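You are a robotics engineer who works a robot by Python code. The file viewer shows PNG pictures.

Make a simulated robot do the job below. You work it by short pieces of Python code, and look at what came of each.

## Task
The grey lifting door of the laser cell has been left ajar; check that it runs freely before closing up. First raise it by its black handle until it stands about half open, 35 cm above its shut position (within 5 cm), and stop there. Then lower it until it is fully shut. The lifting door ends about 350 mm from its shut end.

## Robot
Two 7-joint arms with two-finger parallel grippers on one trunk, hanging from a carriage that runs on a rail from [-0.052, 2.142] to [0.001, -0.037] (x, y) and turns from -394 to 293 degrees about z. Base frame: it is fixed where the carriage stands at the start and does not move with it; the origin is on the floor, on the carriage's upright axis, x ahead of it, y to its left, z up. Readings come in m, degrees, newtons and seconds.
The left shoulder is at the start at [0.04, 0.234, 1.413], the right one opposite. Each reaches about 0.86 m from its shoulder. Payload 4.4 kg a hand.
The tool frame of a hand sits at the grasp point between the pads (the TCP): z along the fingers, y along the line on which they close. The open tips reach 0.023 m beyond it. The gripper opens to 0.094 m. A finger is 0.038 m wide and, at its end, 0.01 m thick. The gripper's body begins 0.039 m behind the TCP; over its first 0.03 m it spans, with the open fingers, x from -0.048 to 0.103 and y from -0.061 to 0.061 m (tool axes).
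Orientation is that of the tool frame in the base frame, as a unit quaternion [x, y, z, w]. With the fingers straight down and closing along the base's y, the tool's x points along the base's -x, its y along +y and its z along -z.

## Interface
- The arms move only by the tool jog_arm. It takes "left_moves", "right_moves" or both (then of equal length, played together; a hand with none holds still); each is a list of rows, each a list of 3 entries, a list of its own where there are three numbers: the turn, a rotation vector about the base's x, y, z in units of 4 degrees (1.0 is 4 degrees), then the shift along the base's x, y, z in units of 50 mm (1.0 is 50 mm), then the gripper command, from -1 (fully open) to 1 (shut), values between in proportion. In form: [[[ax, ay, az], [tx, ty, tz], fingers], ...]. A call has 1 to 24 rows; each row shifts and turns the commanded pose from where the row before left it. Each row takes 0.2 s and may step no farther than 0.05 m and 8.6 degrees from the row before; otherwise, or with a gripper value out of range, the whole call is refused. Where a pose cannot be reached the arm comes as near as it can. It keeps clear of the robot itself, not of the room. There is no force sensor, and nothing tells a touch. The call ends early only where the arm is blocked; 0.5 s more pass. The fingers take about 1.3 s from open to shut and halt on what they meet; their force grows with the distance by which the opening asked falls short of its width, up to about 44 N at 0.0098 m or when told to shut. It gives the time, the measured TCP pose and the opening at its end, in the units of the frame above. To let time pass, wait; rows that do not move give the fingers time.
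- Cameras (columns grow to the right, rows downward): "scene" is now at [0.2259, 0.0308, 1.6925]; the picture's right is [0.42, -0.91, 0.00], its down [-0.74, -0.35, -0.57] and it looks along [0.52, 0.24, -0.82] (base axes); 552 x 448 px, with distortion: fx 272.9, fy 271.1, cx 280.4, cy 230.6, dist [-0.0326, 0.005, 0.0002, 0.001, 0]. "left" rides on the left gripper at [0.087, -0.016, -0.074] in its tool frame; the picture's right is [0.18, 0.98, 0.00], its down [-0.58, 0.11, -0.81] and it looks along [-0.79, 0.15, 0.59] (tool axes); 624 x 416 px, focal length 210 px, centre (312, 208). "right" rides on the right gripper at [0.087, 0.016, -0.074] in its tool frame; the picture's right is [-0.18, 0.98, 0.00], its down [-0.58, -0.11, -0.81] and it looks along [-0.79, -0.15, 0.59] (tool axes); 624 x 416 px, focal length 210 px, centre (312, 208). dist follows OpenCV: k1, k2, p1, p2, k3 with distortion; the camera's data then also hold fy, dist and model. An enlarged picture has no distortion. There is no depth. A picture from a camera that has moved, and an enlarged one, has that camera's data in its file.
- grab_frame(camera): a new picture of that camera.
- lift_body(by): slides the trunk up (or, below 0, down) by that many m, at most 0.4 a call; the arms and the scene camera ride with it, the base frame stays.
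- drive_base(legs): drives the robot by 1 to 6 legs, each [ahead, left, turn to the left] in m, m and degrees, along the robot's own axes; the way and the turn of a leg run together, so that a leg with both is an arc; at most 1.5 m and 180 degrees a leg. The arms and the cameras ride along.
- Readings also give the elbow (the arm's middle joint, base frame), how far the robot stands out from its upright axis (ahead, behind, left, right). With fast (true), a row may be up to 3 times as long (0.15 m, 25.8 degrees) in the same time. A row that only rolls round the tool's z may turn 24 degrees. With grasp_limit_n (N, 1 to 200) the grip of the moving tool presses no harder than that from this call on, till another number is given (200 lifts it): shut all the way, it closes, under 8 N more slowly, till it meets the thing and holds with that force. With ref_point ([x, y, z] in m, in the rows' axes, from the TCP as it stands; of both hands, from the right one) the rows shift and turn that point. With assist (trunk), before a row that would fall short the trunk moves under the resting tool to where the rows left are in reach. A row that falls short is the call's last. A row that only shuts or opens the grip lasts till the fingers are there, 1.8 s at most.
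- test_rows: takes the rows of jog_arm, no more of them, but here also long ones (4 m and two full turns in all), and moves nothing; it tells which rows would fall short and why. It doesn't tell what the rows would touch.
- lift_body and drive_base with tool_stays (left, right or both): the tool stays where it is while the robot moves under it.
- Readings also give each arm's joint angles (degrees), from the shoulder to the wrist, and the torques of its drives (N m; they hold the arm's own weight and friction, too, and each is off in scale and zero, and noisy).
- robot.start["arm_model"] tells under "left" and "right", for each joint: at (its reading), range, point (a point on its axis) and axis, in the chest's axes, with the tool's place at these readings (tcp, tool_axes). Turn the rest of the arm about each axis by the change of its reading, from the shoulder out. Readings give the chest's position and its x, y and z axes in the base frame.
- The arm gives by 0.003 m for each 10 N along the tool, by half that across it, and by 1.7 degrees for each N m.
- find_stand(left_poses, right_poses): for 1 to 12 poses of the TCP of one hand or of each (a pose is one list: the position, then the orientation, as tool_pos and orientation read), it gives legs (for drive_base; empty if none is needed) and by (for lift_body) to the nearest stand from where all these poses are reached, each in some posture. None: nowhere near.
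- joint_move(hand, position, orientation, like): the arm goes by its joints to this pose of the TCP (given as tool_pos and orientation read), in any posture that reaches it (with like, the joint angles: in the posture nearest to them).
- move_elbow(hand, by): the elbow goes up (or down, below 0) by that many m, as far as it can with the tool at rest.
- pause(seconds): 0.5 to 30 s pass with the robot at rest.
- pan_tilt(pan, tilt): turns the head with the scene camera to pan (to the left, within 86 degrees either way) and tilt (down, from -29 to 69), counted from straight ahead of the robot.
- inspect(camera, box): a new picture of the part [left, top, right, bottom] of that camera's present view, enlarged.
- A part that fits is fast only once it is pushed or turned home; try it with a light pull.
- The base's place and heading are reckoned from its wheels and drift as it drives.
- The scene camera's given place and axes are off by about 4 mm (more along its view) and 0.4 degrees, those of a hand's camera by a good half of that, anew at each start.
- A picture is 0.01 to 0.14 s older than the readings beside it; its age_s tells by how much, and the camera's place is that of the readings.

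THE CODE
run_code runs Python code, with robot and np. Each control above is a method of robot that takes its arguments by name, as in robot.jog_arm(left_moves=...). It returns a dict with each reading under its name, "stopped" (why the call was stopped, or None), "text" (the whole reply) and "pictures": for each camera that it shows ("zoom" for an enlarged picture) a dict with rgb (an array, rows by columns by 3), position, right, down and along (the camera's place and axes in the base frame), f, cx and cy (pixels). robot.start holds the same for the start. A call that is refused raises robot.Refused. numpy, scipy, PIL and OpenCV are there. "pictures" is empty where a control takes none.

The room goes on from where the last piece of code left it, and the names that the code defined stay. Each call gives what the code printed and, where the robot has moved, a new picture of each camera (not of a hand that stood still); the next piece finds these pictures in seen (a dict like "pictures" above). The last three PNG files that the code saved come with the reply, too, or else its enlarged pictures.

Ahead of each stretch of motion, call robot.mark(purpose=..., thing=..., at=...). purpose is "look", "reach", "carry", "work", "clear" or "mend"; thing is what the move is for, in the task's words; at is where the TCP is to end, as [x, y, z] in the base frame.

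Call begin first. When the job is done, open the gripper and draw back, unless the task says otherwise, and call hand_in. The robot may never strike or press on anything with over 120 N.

Request:
begin()

```text
The code runs in /workdir/runs/start0.
t: 0.0
left_tool_pos: [0.5166, 0.3446, 1.4077]
left_orientation: [-0.001, 1.0, 0.001, 0.0]
left_width: 0.094
left_joint angles: [97.6, 55.9, -75.1, 96.5, 97.0, -110.5, 42.6]
left_joint torques: [16.85, -1.32, 8.42, -3.05, 0.0, 0.03, 0.09]
left_elbow: [0.2704, 0.5279, 1.4542]
right_tool_pos: [0.5139, -0.069, 1.4659]
right_orientation: [0.0, 1.0, 0.0, 0.0]
right_width: 0.0939
right_joint angles: [104.6, 22.0, -75.6, 88.8, -76.1, 109.6, -109.0]
right_joint torques: [23.19, -1.34, 9.73, -2.83, 0.19, -0.27, -0.11]
right_elbow: [0.3859, -0.3463, 1.5102]
trunk travel left (down, up): [-0.55, 0.22]
robot x, y, heading: [-0.0009, -0.0036, -0.0]
stands out: [0.571, 0.094, 0.604, 0.421]
chest position: [-0.0003, 0.0009, 1.4134]
chest axes: [[1.0, 0.0, 0.0], [0.0, 1.0, 0.0], [0.0, 0.0, 1.0]]
head pan, tilt: [25.0, 55.0]
at 0 s; pictures: scene, right, left
```

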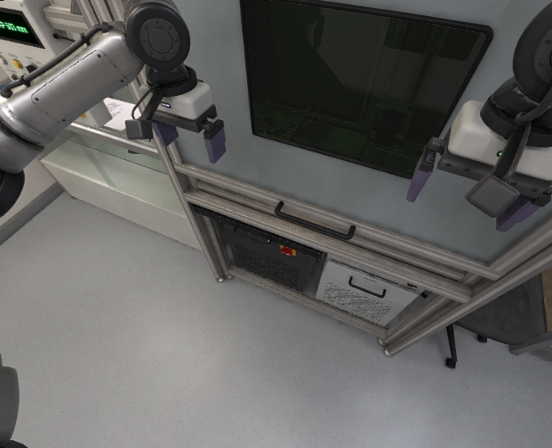

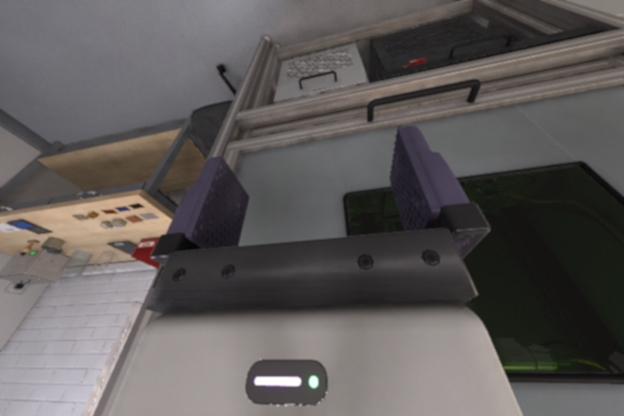

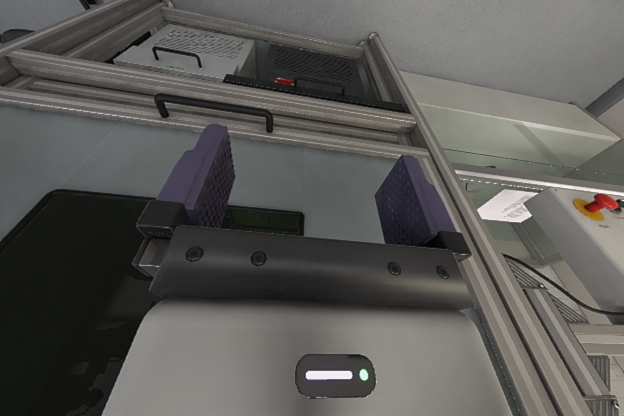

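```python
import json
from PIL import Image
s=robot.start
print(s.keys())
for k,v in s['pictures'].items():
    print(k,{a:b for a,b in v.items() if a!='rgb'})
print(json.dumps(s['arm_model'],default=str))
z1=robot.inspect(camera='scene',box=[250,170,390,283])
z2=robot.inspect(camera='left',box=[130,50,310,170])
z3=robot.inspect(camera='right',box=[340,40,520,160])
for z in (z1,z2,z3):
    p=z['pictures']['zoom'];print({a:b for a,b in p.items() if a!='rgb'},p['rgb'].shape)
```

```text
dict_keys(['stopped', 'text', 't', 'left_tool_pos', 'left_orientation', 'left_width', 'left_joint angles', 'left_joint torques', 'left_elbow', 'right_tool_pos', 'right_orientation', 'right_width', 'right_joint angles', 'right_joint torques', 'right_elbow', 'trunk travel left (down, up)', 'robot x, y, heading', 'stands out', 'chest position', 'chest axes', 'head pan, tilt', 'pictures', 'arm_model'])
scene {'position': array([0.2259, 0.0308, 1.6925]), 'right': array([ 0.4234, -0.906 ,  0.    ]), 'down': array([-0.7426, -0.347 , -0.5729]), 'along': array([ 0.519 ,  0.2425, -0.8197]), 'f': 272.9, 'cx': 280.4, 'cy': 230.6, 'fy': 271.1, 'dist': array([-0.0326,  0.005 ,  0.0002,  0.001 ,  0.    ]), 'model': 'radial', 'age_s': 0.039}
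right {'position': array([ 0.4249, -0.0524,  1.5392]), 'right': array([ 1.845e-01,  9.828e-01, -4.000e-04]), 'down': array([ 0.581 , -0.1088,  0.8066]), 'along': array([ 0.7927, -0.149 , -0.5911]), 'f': 210.3, 'cx': 312.0, 'cy': 208.0, 'age_s': 0.032}
left {'position': array([0.4293, 0.3296, 1.4811]), 'right': array([-1.856e-01,  9.827e-01, -3.000e-04]), 'down': array([0.5816, 0.1101, 0.806 ]), 'along': array([ 0.792 ,  0.1493, -0.5919]), 'f': 210.3, 'cx': 312.0, 'cy': 208.0, 'age_s': 0.041}
{"left": {"at": [97.58, 55.87, -75.09, 96.53, 97.04, -110.46, 42.57], "range": [[-66.0, 170.0], [-23.0, 147.0], [-147.0, 147.0], [2.0, 144.0], [-164.0, 164.0], [-115.0, 115.0], [-172.0, 172.0]], "point": [[0.04, 0.1614, 0.0], [0.04, 0.2344, 0.0], [0.1025, 0.3274, 0.0083], [0.272, 0.5274, 0.039], [0.3639, 0.4853, 0.079], [0.5169, 0.3452, 0.1565], [0.5169, 0.3452, 0.1015]], "axis": [[0.0, -1.0, 0.0], [-0.1319, 0.0, 0.9913], [-0.5562, -0.8278, -0.074], [0.3386, -0.1444, -0.9298], [-0.6909, 0.6327, -0.3498], [-0.6755, -0.7374, 0.0004], [0.0, 0.0005, 1.0]], "slides": [false, false, false, false, false, false, false], "tcp": [0.5169, 0.3452, -0.0055], "tool_axes": [[-1.0, -0.0014, 0.0], [-0.0014, 1.0, -0.0005], [0.0, -0.0005, -1.0]]}, "right": {"at": [104.55, 21.97, -75.62, 88.79, -76.12, 109.64, -109.05], "range": [[-66.0, 170.0], [-23.0, 147.0], [-147.0, 147.0], [2.0, 144.0], [-164.0, 164.0], [-115.0, 115.0], [-172.0, 172.0]], "point": [[0.04, -0.1614, 0.0], [0.04, -0.2343, 0.0], [0.1408, -0.2764, 0.0262], [0.3852, -0.3464, 0.0977], [0.445, -0.2659, 0.1398], [0.513, -0.0689, 0.2142], [0.5131, -0.0689, 0.1592]], "axis": [[0.0, -1.0, 0.0], [0.2513, 0.0, -0.9679], [0.8976, -0.3742, 0.233], [-0.3334, -0.2304, 0.9142], [0.3072, 0.8902, 0.3364], [-0.9453, 0.3262, -0.0001], [0.0002, 0.0003, -1.0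]], "slides": [false, false, false, false, false, false, false], "tcp": [0.5131, -0.0689, 0.0522], "tool_axes": [[-1.0, -0.0001, -0.0002], [-0.0001, 1.0, 0.0003], [0.0002, 0.0003, -1.0]]}}
{'position': array([0.2259, 0.0308, 1.6925]), 'right': array([ 0.4234, -0.906 ,  0.    ]), 'down': array([-0.7426, -0.347 , -0.5729]), 'along': array([ 0.519 ,  0.2425, -0.8197]), 'f': 1071.0, 'cx': 119.4, 'cy': 240.9, 'age_s': 0.039} (449, 552, 3)
{'position': array([0.4293, 0.3296, 1.4811]), 'right': array([-1.856e-01,  9.827e-01, -3.000e-04]), 'down': array([0.5816, 0.1101, 0.806 ]), 'along': array([ 0.792 ,  0.1493, -0.5919]), 'f': 729.2, 'cx': 630.9, 'cy': 547.7, 'age_s': 0.041} (416, 624, 3)
{'position': array([ 0.4249, -0.0524,  1.5392]), 'right': array([ 1.845e-01,  9.828e-01, -4.000e-04]), 'down': array([ 0.581 , -0.1088,  0.8066]), 'along': array([ 0.7927, -0.149 , -0.5911]), 'f': 729.2, 'cx': -97.1, 'cy': 582.4, 'age_s': 0.032} (416, 624, 3)
at 0 s; pictures: 002_zoom.png, 003_zoom.png, 004_zoom.png
```

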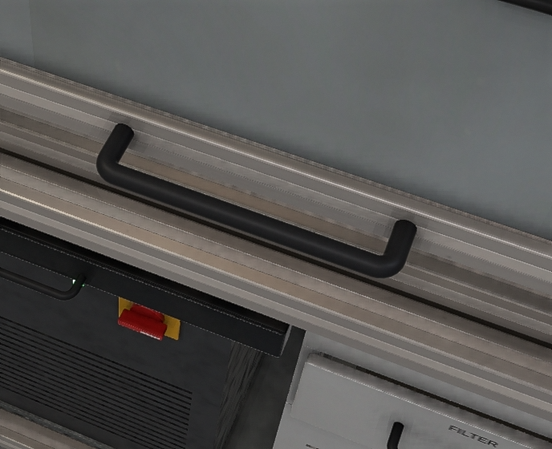

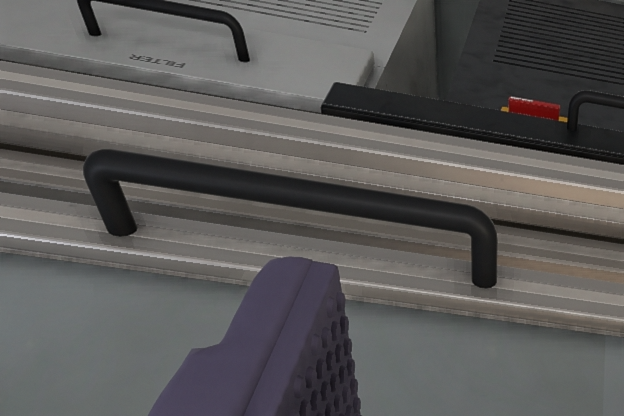

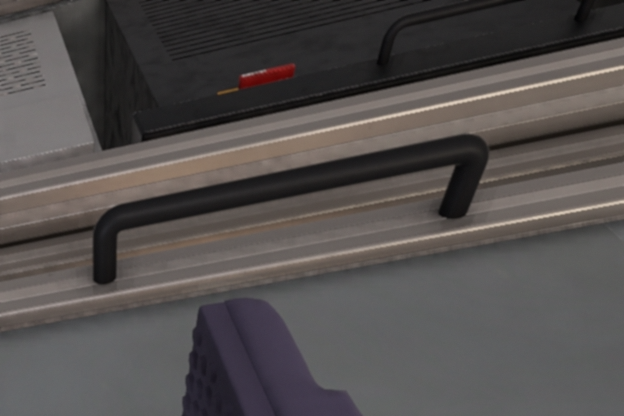

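```python
import cv2
def ray(p,u,v):
    if 'dist' in p:
        K=np.array([[p['f'],0,p['cx']],[0,p.get('fy',p['f']),p['cy']],[0,0,1]])
        x,y=cv2.undistortPoints(np.array([[[u,v]]],float),K,np.array(p['dist']))[0,0]
    else:
        x=(u-p['cx'])/p['f'];y=(v-p['cy'])/p['f']
    d=np.array(p['along'])+x*np.array(p['right'])+y*np.array(p['down'])
    return np.array(p['position']),d/np.linalg.norm(d)
def tri(obs):
    A=np.zeros((3,3));b=np.zeros(3);R=[]
    for p,u,v in obs:
        o,d=ray(p,u,v);M=np.eye(3)-np.outer(d,d);A+=M;b+=M@o;R.append((o,M))
    X=np.linalg.solve(A,b)
    return X,[round(float(np.linalg.norm(M@(X-o))),4) for o,M in R]
def proj(p,X):
    d=np.array(X)-p['position'];z=d@p['along'];x=d@p['right']/z;y=d@p['down']/z
    if 'dist' in p:
        k1,k2,p1,p2,k3=p['dist'];r2=x*x+y*y;k=1+k1*r2+k2*r2*r2
        x,y=x*k+2*p1*x*y+p2*(r2+2*x*x),y*k+p1*(r2+2*y*y)+2*p2*x*y
    return p['cx']+p['f']*x,p['cy']+p.get('fy',p['f'])*y
def onplane(p,u,v,n,c):
    o,d=ray(p,u,v);n=np.array(n,float);t=(c-n@o)/(n@d);return o+t*d
S,L,Rr=[z['pictures']['zoom'] for z in (z1,z2,z3)]
np.set_printoptions(precision=4,suppress=True)
print('foot+y',tri([(S,124,130),(L,484,281),(Rr,453,211)]))
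print('foot-y',tri([(S,406,227),(L,123,228),(Rr,105,277)]))
print('corner+y',tri([(S,103,171),(L,484,217),(Rr,478,145)]))
print('corner-y',tri([(S,392,272),(L,95,160),(Rr,104,218)]))
z4=robot.inspect(camera='scene',box=[150,140,260,229])
z5=robot.inspect(camera='scene',box=[410,230,530,327])
z6=robot.inspect(camera='left',box=[350,80,470,170])
for z in (z4,z5,z6):
    p=z['pictures']['zoom'];print({a:b for a,b in p.items() if a in('f','cx','cy')},p['rgb'].shape)
```

```text
foot+y (array([0.755 , 0.2805, 1.0172]), [0.0061, 0.0035, 0.0038])
foot-y (array([0.7617, 0.0392, 1.014 ]), [0.0046, 0.0027, 0.0043])
corner+y (array([0.7092, 0.2787, 1.0158]), [0.0068, 0.0051, 0.0048])
corner-y (array([0.7167, 0.0372, 1.0123]), [0.005, 0.0028, 0.004])
{'f': 1349.0, 'cx': 653.0, 'cy': 456.9} (449, 552, 3)
{'f': 1199.5, 'cx': -573.1, 'cy': 7.3} (449, 552, 3)
{'f': 972.2, 'cx': -141.0, 'cy': 591.6} (416, 624, 3)
at 0 s; pictures: 005_zoom.png, 006_zoom.png, 007_zoom.png
```

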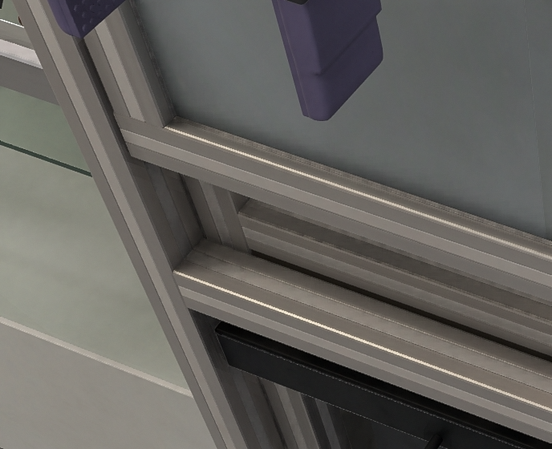

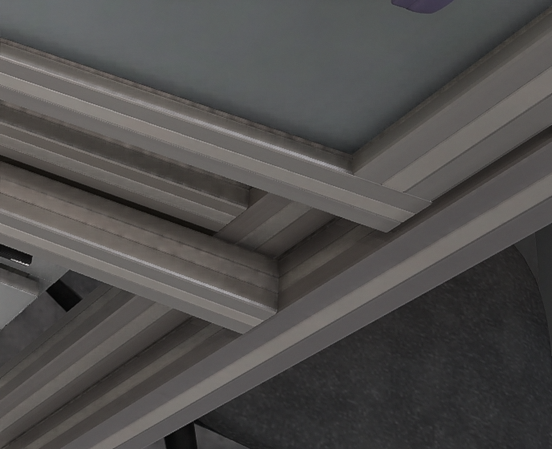

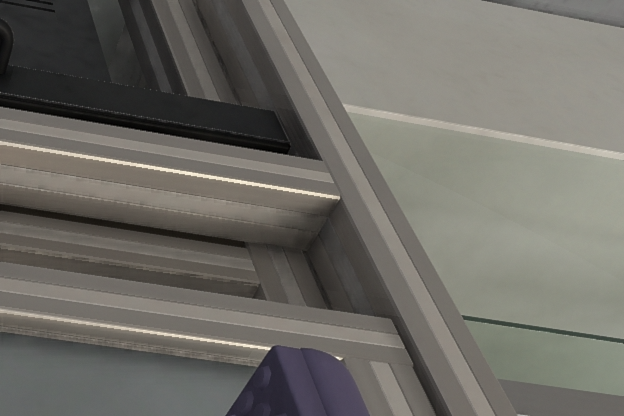

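```python
S4,S5,L6=[z['pictures']['zoom'] for z in (z4,z5,z6)]
print('door bottom +y',tri([(S4,131,155),(L6,393,319)]))
print('door top +y',tri([(S4,120,130),(L6,413,366)]))
print('sill top +y',tri([(S4,174,272),(L6,340,198)]))
print('sill bot +y',tri([(S4,186,305),(L6,323,161)]))
z7=robot.inspect(camera='right',box=[200,90,320,170])
z8=robot.inspect(camera='left',box=[0,20,120,110])
z9=robot.inspect(camera='scene',box=[0,0,552,448])
for z in (z7,z8,z9):
    p=z['pictures']['zoom'];print({a:b for a,b in p.items() if a in('f','cx','cy')},p['rgb'].shape)
```

```text
door bottom +y (array([0.7735, 0.7475, 0.9572]), [0.0076, 0.0076])
door top +y (array([0.8943, 0.899 , 0.8305]), [0.0048, 0.0048])
sill top +y (array([0.7582, 0.7355, 0.8437]), [0.0076, 0.0076])
sill bot +y (array([0.7448, 0.7205, 0.8228]), [0.0075, 0.0075])
{'f': 1093.8, 'cx': 582.4, 'cy': 613.6} (416, 624, 3)
{'f': 972.2, 'cx': 1442.1, 'cy': 869.0} (416, 624, 3)
{'f': 259.3, 'cx': 281.6, 'cy': 231.5} (449, 552, 3)
at 0 s; pictures: 008_zoom.png, 009_zoom.png, 010_zoom.png
```

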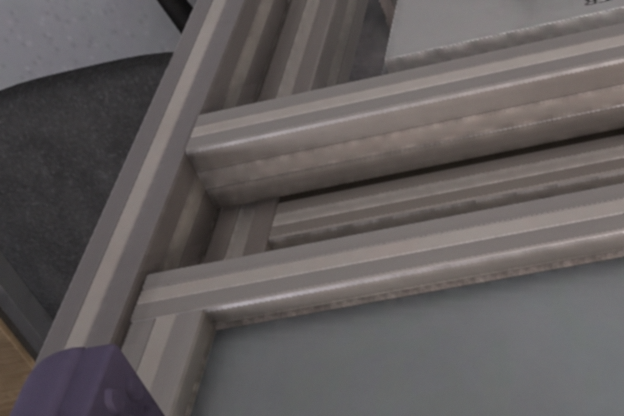

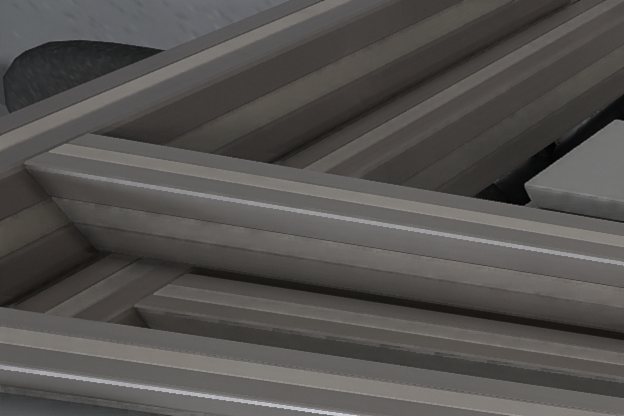

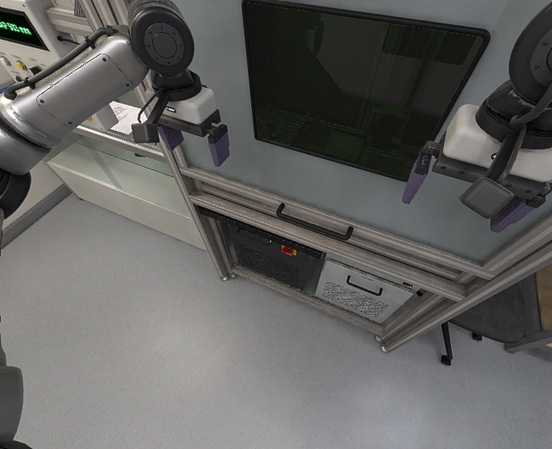

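```python
R7,L8=[z['pictures']['zoom'] for z in (z7,z8)]
print('sill top -y',tri([(S5,277,312),(R7,186,153),(L8,24,163)]))
print('sill bot -y',tri([(S5,243,333),(R7,199,115),(L8,88,134)]))
print('door bot -y',tri([(S5,388,232),(R7,147,275)]))
print('door top -y',tri([(S5,431,201),(R7,131,320)]))
a=np.radians(1.5);n=np.array([np.cos(a),np.sin(a),0]);c=n@[0.760,0.16,0]
for nm,p,pts in [('S4',S4,[(120,130),(131,155),(174,272),(186,305)]),('L6',L6,[(413,366),(393,319),(340,198),(323,161)]),('S5',S5,[(431,201),(388,232),(277,312),(243,333)]),('R7',R7,[(131,320),(147,275),(186,153),(199,115)])]:
    print(nm,[onplane(p,u,v,n,c) for u,v in pts])
for nm,p,pts in [('S',S,[(124,130),(406,227)]),('L',L,[(484,281),(123,228)]),('R',Rr,[(453,211),(105,277)])]:
    print(nm,[onplane(p,u,v,n,c) for u,v in pts])
```

```text
sill top -y (array([ 0.7688, -0.3867,  0.864 ]), [0.002, 0.005, 0.0032])
sill bot -y (array([ 0.7672, -0.3855,  0.8225]), [0.0018, 0.004, 0.0026])
door bot -y (array([ 0.81  , -0.4143,  0.9393]), [0.0004, 0.0004])
door top -y (array([ 0.8061, -0.4096,  0.9902]), [0.0, 0.0])
S4 [array([0.7459, 0.7003, 1.0266]), array([0.7459, 0.6998, 1.0029]), array([0.7457, 0.7067, 0.8736]), array([0.7456, 0.7091, 0.8319])]
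L6 [array([0.7453, 0.7215, 1.0345]), array([0.7452, 0.7242, 0.9907]), array([0.745 , 0.7311, 0.8571]), array([0.745 , 0.7329, 0.8091])]
S5 [array([ 0.7743, -0.3854,  1.0286]), array([ 0.7743, -0.3875,  0.9855]), array([ 0.7745, -0.3936,  0.8526]), array([ 0.7745, -0.3934,  0.8088])]
R7 [array([ 0.7741, -0.3797,  1.0362]), array([ 0.7742, -0.3804,  0.9949]), array([ 0.7743, -0.386 ,  0.8635]), array([ 0.7743, -0.3873,  0.816 ])]
S [array([0.757 , 0.2747, 1.0169]), array([0.7633, 0.0346, 1.0125])]
L [array([0.7568, 0.2824, 1.0102]), array([0.7632, 0.0372, 1.0075])]
R [array([0.7567, 0.2856, 1.0163]), array([0.7631, 0.0427, 1.016 ])]
at 0 s; pictures: none, as the robot has not moved
```

```python
from scipy.spatial.transform import Rotation as Rot
from scipy.optimize import least_squares
print('tray',tri([(S,290,325),(L,321,110),(Rr,142,138)]),tri([(S,280,356),(L,333,84),(Rr,135,113)]))
yaw=np.radians(1.5)
Rz=Rot.from_euler('z',yaw).as_matrix()
RA=Rz@np.array([[0,1,0],[0,0,1],[1,0,0]],float).T
RB=Rz@np.array([[0,-1,0],[0,0,-1],[1,0,0]],float).T
H=np.array([0.714,0.159,1.013])
for nm,R in (('A',RA),('B',RB)):
    q=list(Rot.from_matrix(R).as_quat())
    poses=[[H[0]-0.09,H[1],H[2]]+q,list(H)+q,[H[0],H[1],1.23]+q,[H[0],H[1],0.87]+q,[H[0]-0.12,H[1],0.88]+q]
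    r=robot.find_stand(left_poses=poses);print(nm,r['text'])
M=s['arm_model']['left']
def fk(qd,M=M):
    Rm=np.eye(3);t=np.zeros(3);pts=[]
    for i in range(7):
        p=np.array(M['point'][i]);ax=np.array(M['axis'][i]);ax=ax/np.linalg.norm(ax)
        pts.append(Rm@p+t)
        Ri=Rot.from_rotvec(ax*np.radians(qd[i]-M['at'][i])).as_matrix()
        t=Rm@(p-Ri@p)+t;Rm=Rm@Ri
    return Rm@np.array(M['tcp'])+t,Rm@np.array(M['tool_axes']).T,pts
lo,hi=np.array(M['range']).T
def ik(P,R,q0,chest,w=2e-4):
    def f(q):
        p,Rm,_=fk(q);return np.r_[(p+chest-P)*10,Rot.from_matrix(Rm@R.T).as_rotvec()*2,w*(q-q0)]
    r=least_squares(f,np.clip(q0,lo+1e-3,hi-1e-3),bounds=(lo,hi));return r.x,np.linalg.norm(r.fun[:6])
from scipy.spatial.transform import Slerp
P0=np.array(s['left_tool_pos']);R0=Rot.from_quat(s['left_orientation'])
for by in (-0.2,-0.3):
  for nm,R in (('A',RA),('B',RB)):
    chest=np.array(s['chest position'])+[0,0,by];q=np.array(M['at']);print(nm,by)
    sl=Slerp([0,1],Rot.concatenate([R0,Rot.from_matrix(R)]));Pa=P0+[0,0,by];Pb=H-[0.09,0,0]
    for t in np.linspace(0,1,13)[1:]:
        q,e=ik(Pa+(Pb-Pa)*t,sl(t).as_matrix(),q,chest)
        if round(t*12)%3==0:print(' ',round(t,2),q.round(0),round(e,4),(fk(q)[2][3]+chest).round(2))
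    for P in (H,[H[0],H[1],1.12],[H[0],H[1],1.23],[H[0],H[1],1.05],[H[0],H[1],0.87]):
        q,e=ik(np.array(P),R,q,chest);print(' ',P,q.round(0),round(e,4),(fk(q)[2][3]+chest).round(2))
```

```text
tray (array([0.7713, 0.1105, 0.7885]), [0.0082, 0.0061, 0.0031]) (array([0.7663, 0.1114, 0.7415]), [0.0061, 0.0038, 0.0042])
A legs: []
by: -0.3
B legs: []
by: -0.3
A -0.2
  0.25 [  95.   52.  -82.  109.   72. -102.   36.] 0.0 [0.29 0.51 1.24]
  0.5 [ 92.  47. -92. 116.  43. -94.  31.] 0.0 [0.32 0.49 1.22]
  0.75 [  89.   41. -105.  115.   11.  -87.   28.] 0.0 [0.34 0.46 1.2 ]
  1.0 [  85.   34. -117.  106.  -20.  -79.   28.] 0.0 [0.36 0.42 1.17]
  [0.714 0.159 1.013] [  85.   28. -115.   86.  -18.  -65.   31.] 0.0 [0.38 0.39 1.17]
  [np.float64(0.714), np.float64(0.159), 1.12] [  95.   31. -113.   93.   -7.  -64.   23.] 0.0 [0.37 0.41 1.23]
  [np.float64(0.714), np.float64(0.159), 1.23] [ 106.   33. -111.   95.    6.  -61.   14.] 0.0 [0.36 0.41 1.29]
  [np.float64(0.714), np.float64(0.159), 1.05] [  89.   29. -115.   89.  -14.  -65.   29.] 0.0001 [0.38 0.39 1.19]
  [np.float64(0.714), np.float64(0.159), 0.87] [  71.   19. -120.   66.  -29.  -63.   46.] 0.0001 [0.38 0.33 1.08]
B -0.2
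  0.25 [ 88.  60. -72. 107.  89. -82.  65.] 0.0 [0.25 0.54 1.22]
  0.5 [ 75.  60. -70. 116.  61. -57.  97.] 0.0 [0.25 0.55 1.17]
  0.75 [ 53.  50. -60. 117.  13. -54. 135.] 0.0001 [0.26 0.5  1.07]
  1.0 [ 37.  30. -52. 106. -33. -57. 164.] 0.0 [0.26 0.4  0.96]
  [0.714 0.159 1.013] [ 45.  24. -52.  86. -33. -47. 167.] 0.0 [0.3  0.36 0.98]
  [np.float64(0.714), np.float64(0.159), 1.12] [ 55.  26. -52.  93. -18. -55. 156.] 0.0001 [0.33 0.38 1.03]
  [np.float64(0.714), np.float64(0.159), 1.23] [ 65.  26. -50.  95.  -5. -61. 147.] 0.0 [0.36 0.38 1.09]
  [np.float64(0.714), np.float64(0.159), 1.05] [ 49.  25. -53.  89. -27. -50. 163.] 0.0001 [0.31 0.37 1.  ]
  [np.float64(0.714), np.float64(0.159), 0.87] [ 26.  -1. -12.  66. -78. -14. 172.] 0.0018 [0.23 0.22 0.89]
A -0.3
  0.25 [  98.   51.  -81.  107.   74. -104.   35.] 0.0 [0.3  0.51 1.15]
  0.5 [ 97.  47. -89. 115.  49. -97.  28.] 0.0 [0.32 0.49 1.15]
  0.75 [  95.   43. -100.  118.   20.  -88.   23.] 0.0 [0.34 0.47 1.14]
  1.0 [  93.   38. -111.  113.  -10.  -77.   19.] 0.0 [0.35 0.44 1.12]
  [0.714 0.159 1.013] [  92.   32. -110.   93.   -8.  -64.   21.] 0.0 [0.37 0.41 1.12]
  [np.float64(0.714), np.float64(0.159), 1.12] [ 103.   33. -107.   95.    4.  -62.   13.] 0.0 [0.36 0.42 1.18]
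  [np.float64(0.714), np.float64(0.159), 1.23] [ 113.   32. -105.   92.   17.  -58.    3.] 0.0 [0.35 0.41 1.24]
  [np.float64(0.714), np.float64(0.159), 1.05] [  96.   33. -109.   94.   -4.  -63.   18.] 0.0001 [0.37 0.41 1.14]
  [np.float64(0.714), np.float64(0.159), 0.87] [  79.   27. -114.   81.  -22.  -64.   34.] 0.0001 [0.38 0.38 1.03]
B -0.3
  0.25 [ 90.  59. -71. 105.  90. -85.  65.] 0.0 [0.26 0.54 1.12]
  0.5 [ 80.  60. -69. 115.  67. -62.  96.] 0.0 [0.25 0.54 1.09]
  0.75 [ 64.  51. -62. 119.  23. -59. 134.] 0.0 [0.28 0.51 1.02]
  1.0 [ 51.  34. -57. 113. -19. -67. 160.] 0.0 [0.3  0.43 0.92]
  [0.714 0.159 1.013] [ 57.  28. -57.  93. -18. -55. 161.] 0.0 [0.34 0.39 0.94]
  [np.float64(0.714), np.float64(0.159), 1.12] [ 67.  28. -55.  95.  -5. -61. 152.] 0.0 [0.36 0.39 1.  ]
  [np.float64(0.714), np.float64(0.159), 1.23] [ 79.  26. -53.  92.   6. -66. 145.] 0.0 [0.38 0.38 1.06]
  [np.float64(0.714), np.float64(0.159), 1.05] [ 60.  28. -56.  94. -13. -57. 158.] 0.0001 [0.34 0.39 0.96]
  [np.float64(0.714), np.float64(0.159), 0.87] [ 42.  22. -51.  81. -40. -43. 172.] 0.0002 [0.29 0.35 0.86]
at 0 s; pictures: scene
```

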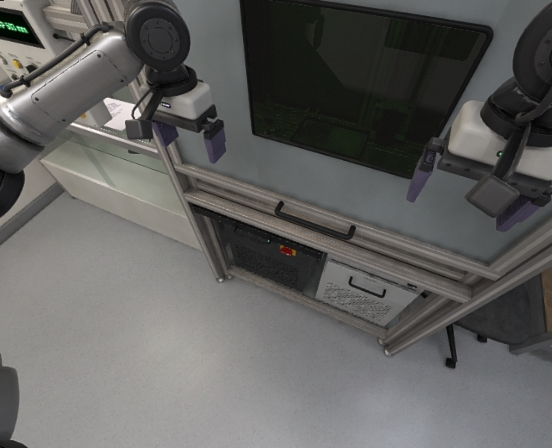

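```python
def rows_to(P0,R0,P1,R1,n,g0,g1=None,smooth=True):
    g1=g0 if g1 is None else g1
    t=np.linspace(0,1,n+1)
    if smooth:
        v=np.minimum(1,np.minimum(np.arange(1,n+1),np.arange(n,0,-1))/3.0);t=np.r_[0,np.cumsum(v)/v.sum()]
    rv=np.degrees((R1*R0.inv()).as_rotvec());d=np.array(P1)-np.array(P0)
    return [[[float(x) for x in rv*(t[i+1]-t[i])/4],[float(x) for x in d*(t[i+1]-t[i])/0.05],float(g0+(g1-g0)*t[i+1])] for i in range(n)]
def show(r):
    for k in ('stopped','t','left_tool_pos','left_orientation','left_width','left_joint angles','left_joint torques','left_elbow','right_tool_pos','chest position'):print(k,r.get(k))
app=RA[:,2];RAr=Rot.from_matrix(RA)
Pre=H-0.075*app
robot.mark(purpose='reach',thing='black handle of the lifting door',at=[float(x) for x in H])
r=robot.lift_body(by=-0.3);show(r)
rows=rows_to(r['left_tool_pos'],Rot.from_quat(r['left_orientation']),Pre,RAr,18,-1,-0.4)
t=robot.test_rows(left_moves=rows);print(t['text'])
```

```text
stopped None
t 4.5
left_tool_pos [0.5164, 0.3447, 1.1068]
left_orientation [-0.001, 1.0, 0.001, 0.0]
left_width 0.094
left_joint angles [97.6, 55.9, -75.1, 96.6, 97.1, -110.5, 42.6]
left_joint torques [16.16, -0.52, 8.53, -2.63, -0.01, 0.12, 0.12]
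left_elbow [0.2705, 0.5256, 1.1542]
right_tool_pos [0.5128, -0.0688, 1.167]
chest position [-0.0002, 0.0004, 1.113]
every row is in reach
at 4 s; pictures: scene, right, left
```

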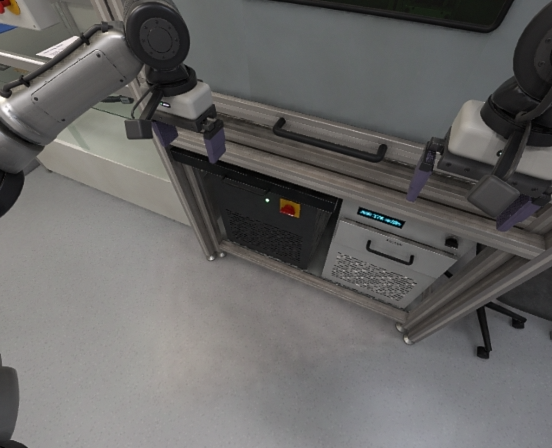

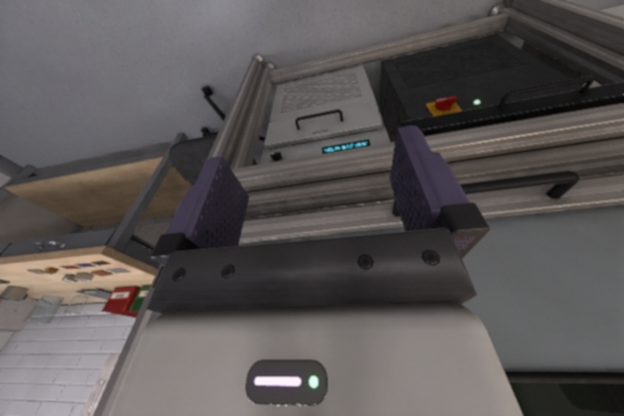

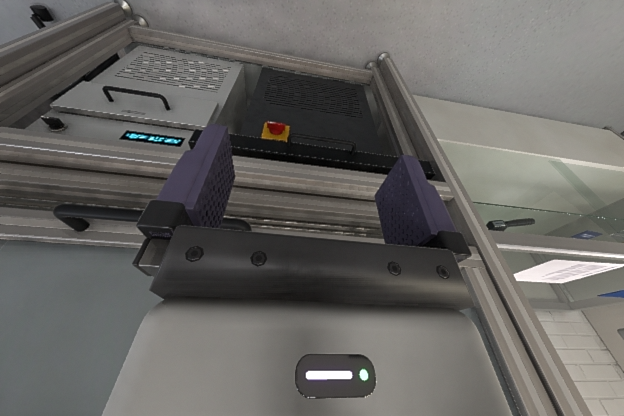

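```python
y1=robot.inspect(camera='scene',box=[260,90,400,203])
y2=robot.inspect(camera='left',box=[0,130,150,250])
y3=robot.inspect(camera='right',box=[460,110,620,220])
for z in (y1,y2,y3):
    p=z['pictures']['zoom'];print({a:b for a,b in p.items() if a in('f','cx','cy','position')},p['rgb'].shape)
    print([np.round(proj(p,X),0) for X in ([0.755,0.2805,1.014],[0.7617,0.0392,1.014],[0.7092,0.2787,1.014],[0.7167,0.0372,1.014])])
```

```text
{'position': array([0.2259, 0.0308, 1.3928]), 'f': 1060.0, 'cx': 80.7, 'cy': 557.4} (449, 552, 3)
[array([ 77., 126.]), array([474., 228.]), array([ 47., 169.]), array([458., 278.])]
{'position': array([0.4289, 0.3299, 1.1815]), 'f': 729.2, 'cx': 1081.6, 'cy': 270.4} (416, 624, 3)
[array([855., 371.]), array([289., 330.]), array([844., 321.]), array([204., 270.])]
{'position': array([ 0.4265, -0.0525,  1.2408]), 'f': 795.5, 'cx': -550.3, 'cy': 370.6} (416, 624, 3)
[array([345., 304.]), array([-237.,  374.]), array([423., 228.]), array([-229.,  315.])]
at 4 s; pictures: 017_zoom.png, 018_zoom.png, 019_zoom.png
```

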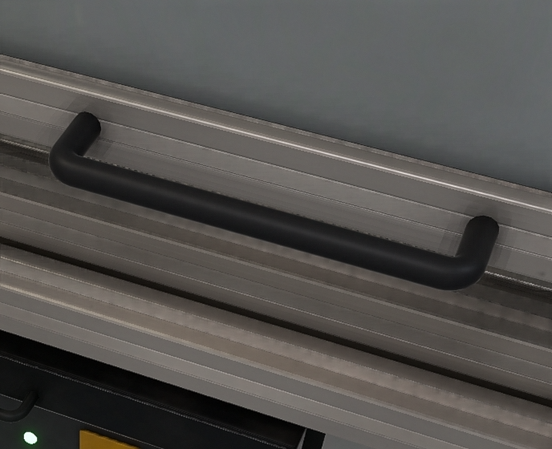

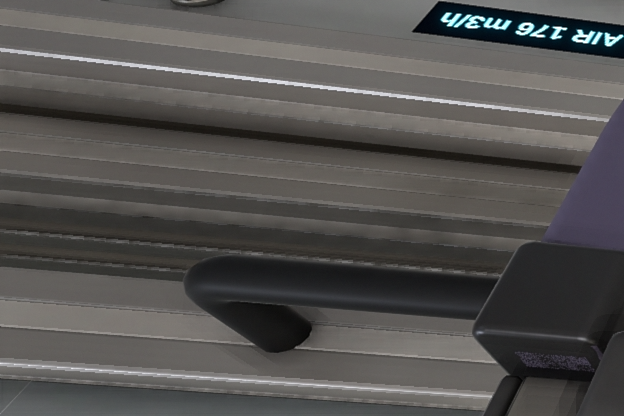

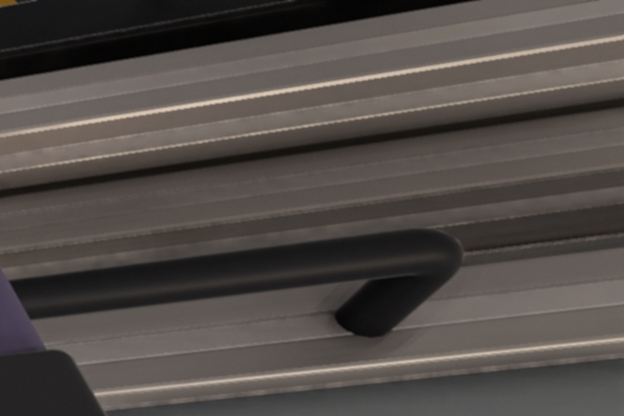

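```python
Y1,Y2,Y3=[z['pictures']['zoom'] for z in (y1,y2,y3)]
cp=tri([(S,103,171),(L,484,217),(Rr,478,145),(Y1,56,165),(Y3,450,246)]);cm=tri([(S,392,272),(L,95,160),(Rr,104,218),(Y1,468,276),(Y2,190,274)])
fp=tri([(S,124,130),(L,484,281),(Rr,453,211),(Y1,87,125),(Y3,363,318)]);fm=tri([(S,406,227),(L,123,228),(Rr,105,277),(Y1,483,230),(Y2,282,333)])
print(cp,cm,fp,fm,sep='\n')
Hn=(cp[0]+cm[0])/2;print(Hn)
assert np.linalg.norm(Hn-H)<0.008
H=Hn;Pre=H-0.07*app
rows=rows_to(r['left_tool_pos'],Rot.from_quat(r['left_orientation']),Pre,RAr,18,-1,-0.4)
robot.mark(purpose='reach',thing='black handle of the lifting door',at=[float(x) for x in H])
r=robot.jog_arm(left_moves=rows);show(r)
```

```text
(array([0.7059, 0.276 , 1.0224]), [0.006, 0.0078, 0.0035, 0.0053, 0.0044])
(array([0.7149, 0.0362, 1.0163]), [0.0039, 0.0052, 0.0042, 0.0036, 0.0012])
(array([0.7529, 0.2783, 1.0206]), [0.005, 0.0056, 0.0038, 0.0059, 0.0036])
(array([0.7614, 0.0379, 1.0147]), [0.0033, 0.0037, 0.0053, 0.0036, 0.0011])
[0.7104 0.1561 1.0194]
stopped None
t 8.4
left_tool_pos [0.6417, 0.1534, 1.0194]
left_orientation [0.495, 0.509, 0.506, 0.49]
left_width 0.0649
left_joint angles [95.3, 36.1, -112.9, 109.4, -7.7, -75.3, 20.6]
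left_joint torques [19.38, 0.01, 9.33, -2.59, -0.81, -0.38, 0.1]
left_elbow [0.3601, 0.4309, 1.1319]
right_tool_pos [0.5132, -0.0677, 1.1666]
chest position [-0.0002, -0.0007, 1.117]
at 8 s; pictures: scene, left
```

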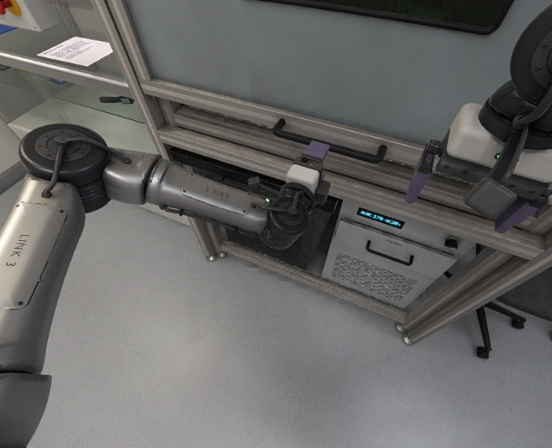

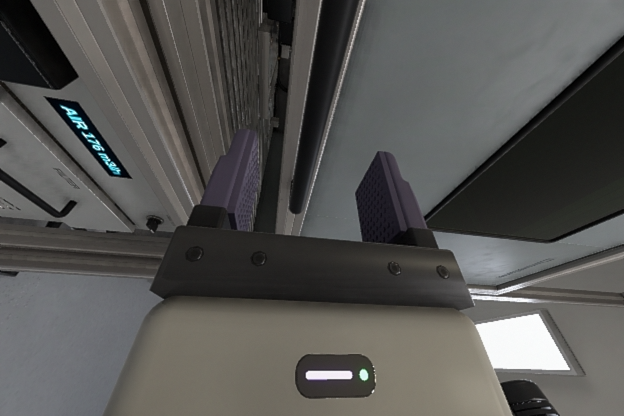

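```python
p=seen['left']
cb=n@H;cf=n@((fp[0]+fm[0])/2);print(cb,cf)
print('bar',[onplane(p,u,v,n,cb) for u,v in [(322,10),(357,10),(339,10),(318,100),(297,200)]])
x1=robot.inspect(camera='left',box=[80,0,400,213]);X1=x1['pictures']['zoom']
img=X1['rgb'].copy()
for zz in np.arange(0.80,1.061,0.02):
    a_=proj(X1,[(cf-n[1]*0.05)/n[0],0.05,zz]);
    cv2.circle(img,(int(a_[0]),int(a_[1])),2,(255,0,0),-1);cv2.putText(img,'%d'%round(zz*100),(int(a_[0])-8,int(a_[1])-6),0,0.35,(255,255,0),1)
Image.fromarray(img).resize((1248,832),Image.LANCZOS).save('gap.png')
print({a:b for a,b in X1.items() if a!='rgb'})
```

```text
0.7142620924093521 0.7610281870724801
bar [array([0.7088, 0.2183, 1.0116]), array([0.7087, 0.2216, 1.0291]), array([0.7087, 0.2199, 1.0201]), array([0.71  , 0.1735, 1.019 ]), array([0.7129, 0.0623, 1.0188])]
{'position': array([0.5637, 0.2395, 1.0026]), 'right': array([0.0006, 0.1835, 0.983 ]), 'down': array([-0.7889, -0.6041,  0.1132]), 'along': array([ 0.6146, -0.7756,  0.1445]), 'f': 410.2, 'cx': 452.4, 'cy': 405.6, 'age_s': 0.026}
at 8 s; pictures: gap.png
```

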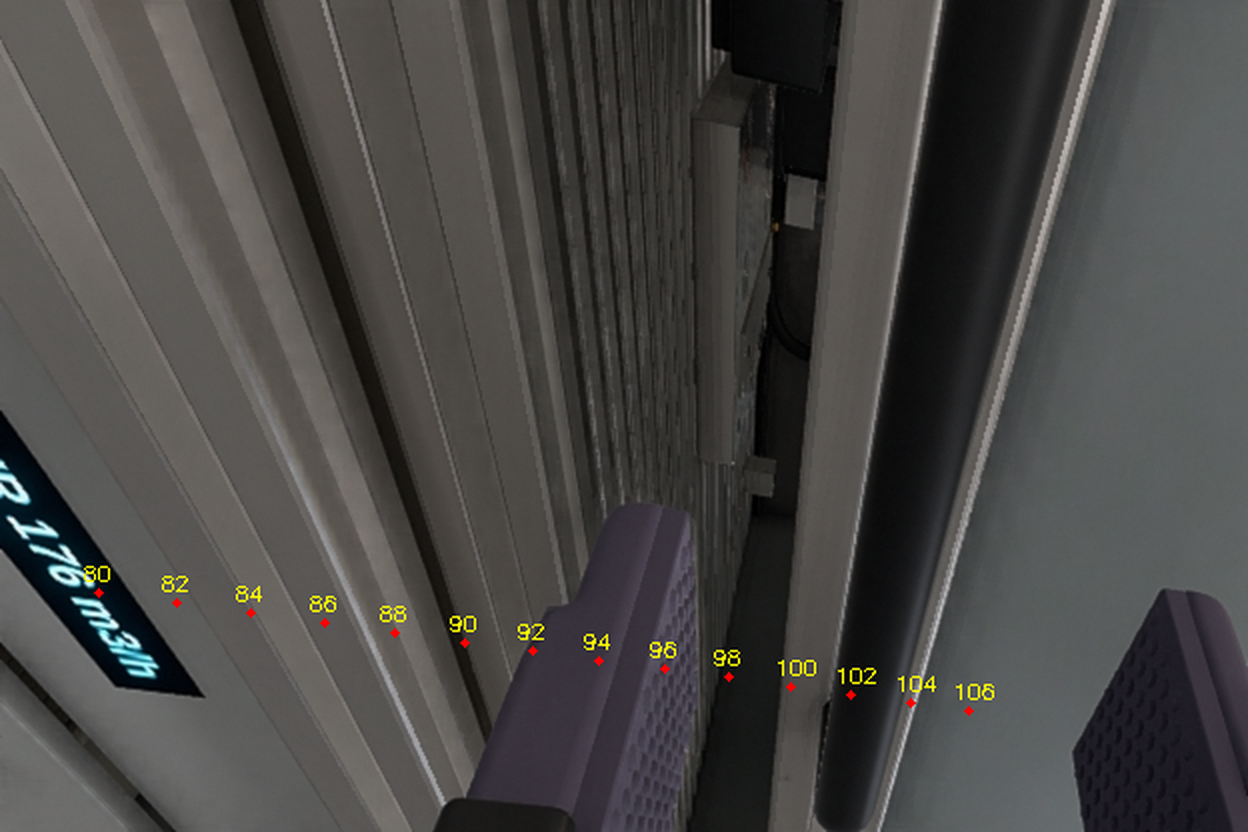

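```python
I=Rot.identity()
rows=rows_to([0,0,0],I,0.0695*app,I,5,-0.4)+[[[0,0,0],[0,0,0],1.0]]
r=robot.jog_arm(left_moves=rows);show(r)
rg=r
```

```text
stopped None
t 11.3
left_tool_pos [0.7102, 0.157, 1.0208]
left_orientation [0.494, 0.508, 0.506, 0.492]
left_width 0.018
left_joint angles [95.1, 31.4, -112.6, 94.3, -6.5, -64.8, 22.2]
left_joint torques [20.29, 0.1, 8.43, -3.55, -0.59, -0.16, 0.02]
left_elbow [0.3728, 0.4029, 1.1303]
right_tool_pos [0.5133, -0.0678, 1.1666]
chest position [0.0004, 0.0003, 1.1135]
at 11 s; pictures: scene, left
```

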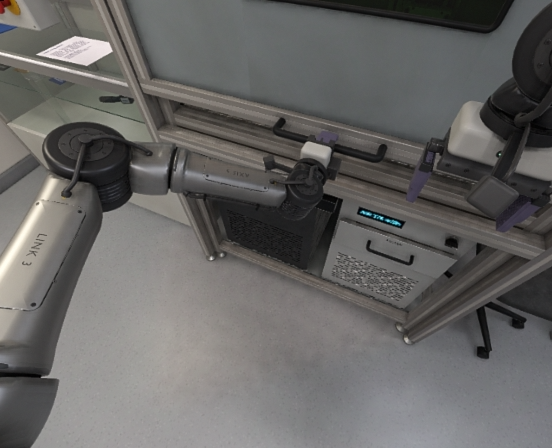

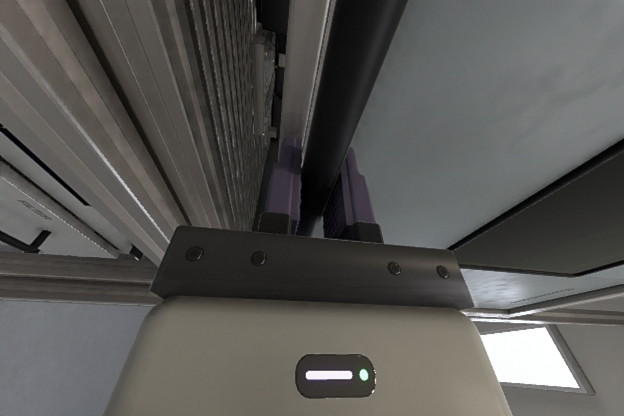

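```python
P=np.array(rg['left_tool_pos'])
rows=rows_to([0,0,0],I,[0,0,0.222],I,14,1.0)
print(robot.test_rows(left_moves=rows)['text'])
robot.mark(purpose='work',thing='lifting door: raise to 35 cm above shut',at=[float(P[0]),float(P[1]),float(P[2]+0.222)])
r=robot.jog_arm(left_moves=rows);show(r)
```

```text
every row is in reach
stopped None
t 14.5
left_tool_pos [0.7097, 0.1556, 1.2419]
left_orientation [0.497, 0.513, 0.502, 0.488]
left_width 0.018
left_joint angles [116.2, 31.7, -107.3, 92.0, 21.0, -57.9, 3.3]
left_joint torques [27.98, -0.14, 13.07, -8.61, -2.71, -0.32, 0.0]
left_elbow [0.3428, 0.4054, 1.254]
right_tool_pos [0.5123, -0.0697, 1.1648]
chest position [0.0001, -0.0001, 1.1142]
at 14 s; pictures: scene, left
```

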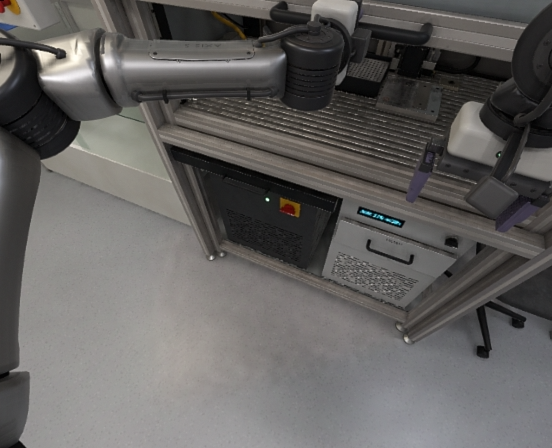

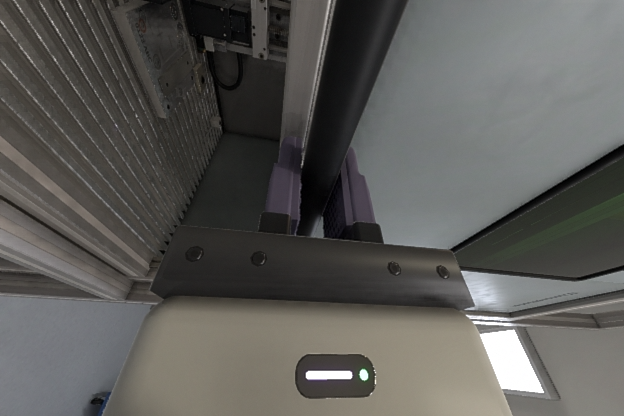

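```python
r2=robot.pause(seconds=2.0);show(r2)
w=robot.inspect(camera='scene',box=[290,0,510,215]);W=w['pictures']['zoom']
img=W['rgb'].copy()
for zz in np.arange(0.82,1.281,0.02):
    a_=proj(W,[(cf-n[1]*0.07)/n[0],0.07,zz])
    cv2.circle(img,(int(a_[0]),int(a_[1])),1,(255,0,0),-1);cv2.putText(img,'%d'%round(zz*100),(int(a_[0])+4,int(a_[1])+3),0,0.3,(255,255,0),1)
Image.fromarray(img).resize((img.shape[1]*2,img.shape[0]*2),Image.LANCZOS).save('gap2.png')
print({a:b for a,b in W.items() if a!='rgb'})
```

```text
stopped None
t 16.5
left_tool_pos [0.7097, 0.1556, 1.242]
left_orientation [0.496, 0.512, 0.502, 0.489]
left_width 0.018
left_joint angles [116.2, 31.7, -107.3, 92.0, 21.0, -57.9, 3.4]
left_joint torques [27.58, -0.02, 13.09, -8.36, -2.72, -0.41, 0.09]
left_elbow [0.3428, 0.4054, 1.254]
right_tool_pos [0.5124, -0.0697, 1.1649]
chest position [0.0001, -0.0001, 1.1142]
{'position': array([0.2249, 0.0305, 1.3931]), 'right': array([ 0.4234, -0.906 , -0.0001]), 'down': array([-0.7432, -0.3472, -0.5719]), 'along': array([ 0.5181,  0.2422, -0.8203]), 'f': 543.7, 'cx': 29.3, 'cy': 480.4, 'age_s': 0.016}
at 16 s; pictures: scene, gap2.png
```

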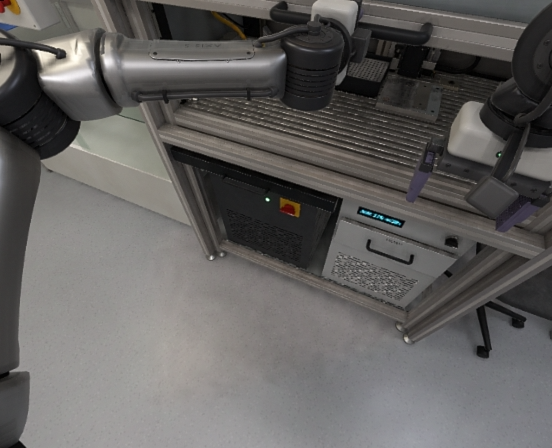

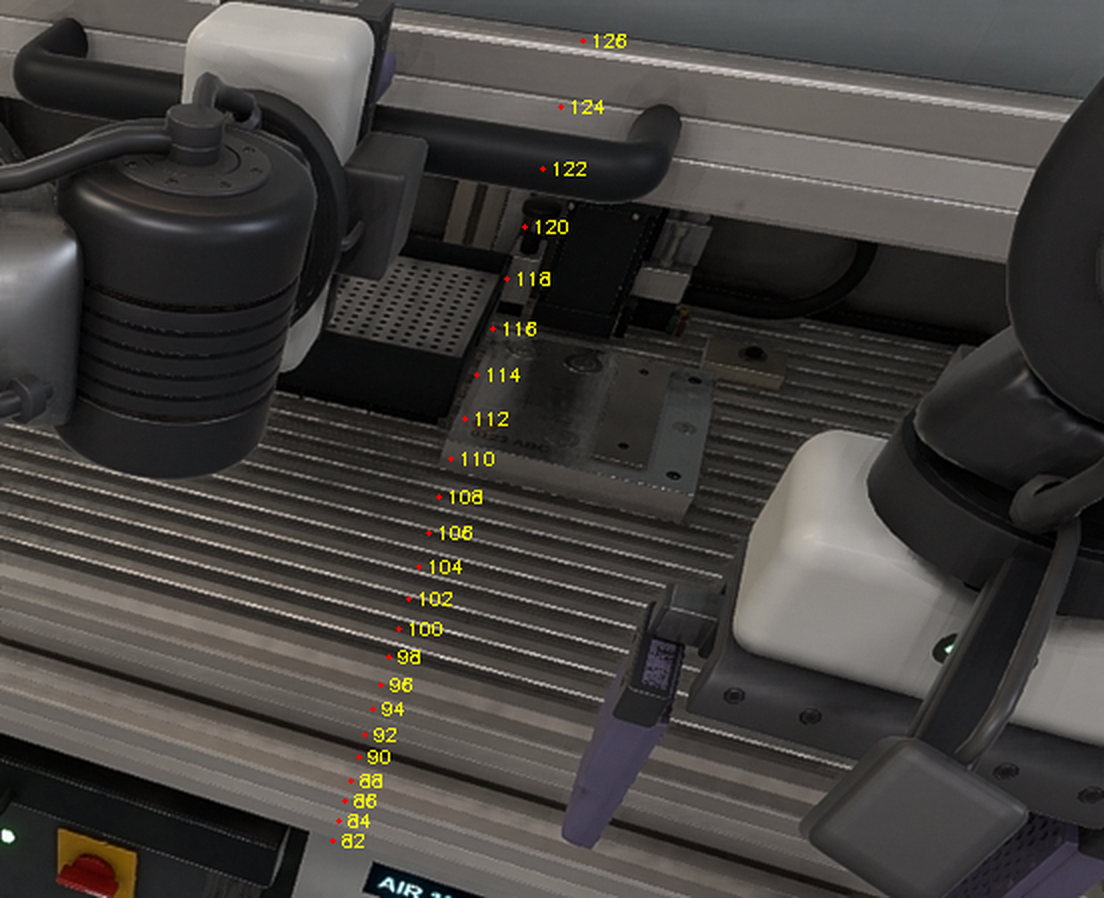

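```python
dz=-0.341
v=np.array([1,2,3]+[3]*13+[2.5,2,1.5,1,0.6,0.3]);v=v/v.sum()*dz
rows=[[[0,0,0],[0,0,float(x/0.05)],1.0] for x in v]
print(len(rows),v.min(),robot.test_rows(left_moves=rows)['text'])
robot.mark(purpose='work',thing='lifting door: lower until fully shut',at=[float(P[0]),float(P[1]),0.892])
r=robot.jog_arm(left_moves=rows);show(r)
x2=robot.inspect(camera='left',box=[220,0,380,107])
```

```text
22 -0.019338374291115314 every row is in reach
stopped None
t 21.1
left_tool_pos [0.7099, 0.1538, 0.9112]
left_orientation [0.488, 0.502, 0.512, 0.497]
left_width 0.018
left_joint angles [84.2, 28.0, -115.2, 86.4, -18.7, -66.3, 31.5]
left_joint torques [16.08, 1.35, 4.84, -4.61, 1.2, 0.79, 0.12]
left_elbow [0.3822, 0.3858, 1.0632]
right_tool_pos [0.5119, -0.0683, 1.1654]
chest position [-0.0003, 0.0001, 1.1096]
at 21 s; pictures: scene, left, 033_zoom.png
```

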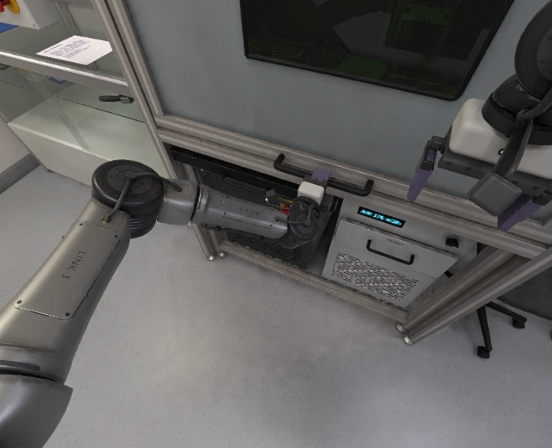

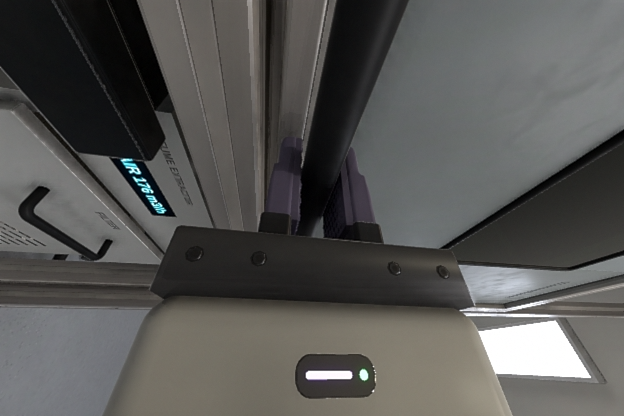

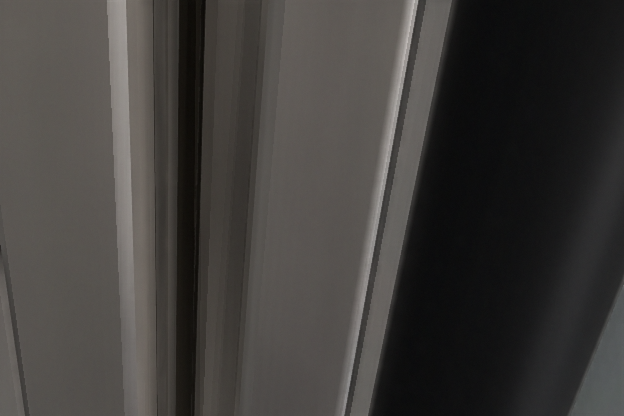

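```python
X2=x2['pictures']['zoom']
for u,v_ in [(108,10),(126,10),(153,10),(178,10),(205,10),(262,10),(283,10),(412,10),(120,400),(155,400),(195,400),(238,400),(250,400),(340,400)]:
    print(u,v_,onplane(X2,u,v_,n,cf))
def jac(qd):
    p0=fk(qd)[0];J=[]
    for i in range(7):
        q=np.array(qd,float);q[i]+=0.01;J.append((fk(q)[0]-p0)/np.radians(0.01))
    return np.array(J)
for rr in (rg,r2,r):
    print(jac(rr['left_joint angles'])[:,2],rr['left_joint torques'], fk(rr['left_joint angles'])[0]+rr['chest position'])
print(r['text'])
x3=robot.inspect(camera='scene',box=[140,95,220,160])
```

```text
108 10 [0.7555 0.2201 0.8719]
126 10 [0.7555 0.2205 0.8737]
153 10 [0.7555 0.221  0.8766]
178 10 [0.7555 0.2215 0.8792]
205 10 [0.7555 0.222  0.882 ]
262 10 [0.7554 0.2232 0.888 ]
283 10 [0.7554 0.2236 0.8902]
412 10 [0.7554 0.2261 0.9039]
120 400 [0.7566 0.1774 0.8712]
155 400 [0.7566 0.1783 0.8763]
195 400 [0.7566 0.1794 0.8821]
238 400 [0.7566 0.1805 0.8884]
250 400 [0.7566 0.1808 0.8902]
340 400 [0.7565 0.1832 0.9033]
[ 0.6699  0.007   0.4162 -0.0808 -0.1356 -0.0613  0.    ] [20.29, 0.1, 8.43, -3.55, -0.59, -0.16, 0.02] [0.7103 0.1557 1.0198]
[ 0.6709  0.0347  0.4127 -0.1632 -0.1369 -0.0095  0.    ] [27.58, -0.02, 13.09, -8.36, -2.72, -0.41, 0.09] [0.7111 0.1555 1.2436]
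[ 0.6707 -0.0079  0.3834 -0.0576 -0.1264 -0.0846  0.    ] [16.08, 1.35, 4.84, -4.61, 1.2, 0.79, 0.12] [0.7104 0.1565 0.9092]
t: 21.1
left_tool_pos: [0.7099, 0.1538, 0.9112]
left_orientation: [0.488, 0.502, 0.512, 0.497]
left_width: 0.018
left_joint angles: [84.2, 28.0, -115.2, 86.4, -18.7, -66.3, 31.5]
left_joint torques: [16.08, 1.35, 4.84, -4.61, 1.2, 0.79, 0.12]
left_elbow: [0.3822, 0.3858, 1.0632]
right_tool_pos: [0.5119, -0.0683, 1.1654]
right_orientation: [0.0, 1.0, 0.0, 0.0]
right_width: 0.0939
right_joint angles: [104.6, 21.9, -75.4, 88.6, -76.1, 109.9, -109.0]
right_joint torques: [23.57, -1.43, 9.79, -2.82, 0.17, -0.21, -0.13]
right_elbow: [0.3847, -0.3487, 1.2085]
left joints allow a turn about the tool's z of: [220.0, -260.0]
trunk travel left (down, up): [-0.25, 0.52]
robot x, y, heading: [-0.0009, -0.0036, -0.0]
stands out: [0.734, 0.094, 0.467, 0.421]
chest position: [-0.0003, 0.0001, 1.1096]
chest axes: [[1.0, 0.0, -0.0002], [0.0, 1.0, 0.0002], [0.0002, -0.0002, 1.0]]
head pan, tilt: [25.0, 55.0]
at 21 s; pictures: 035_zoom.png
```

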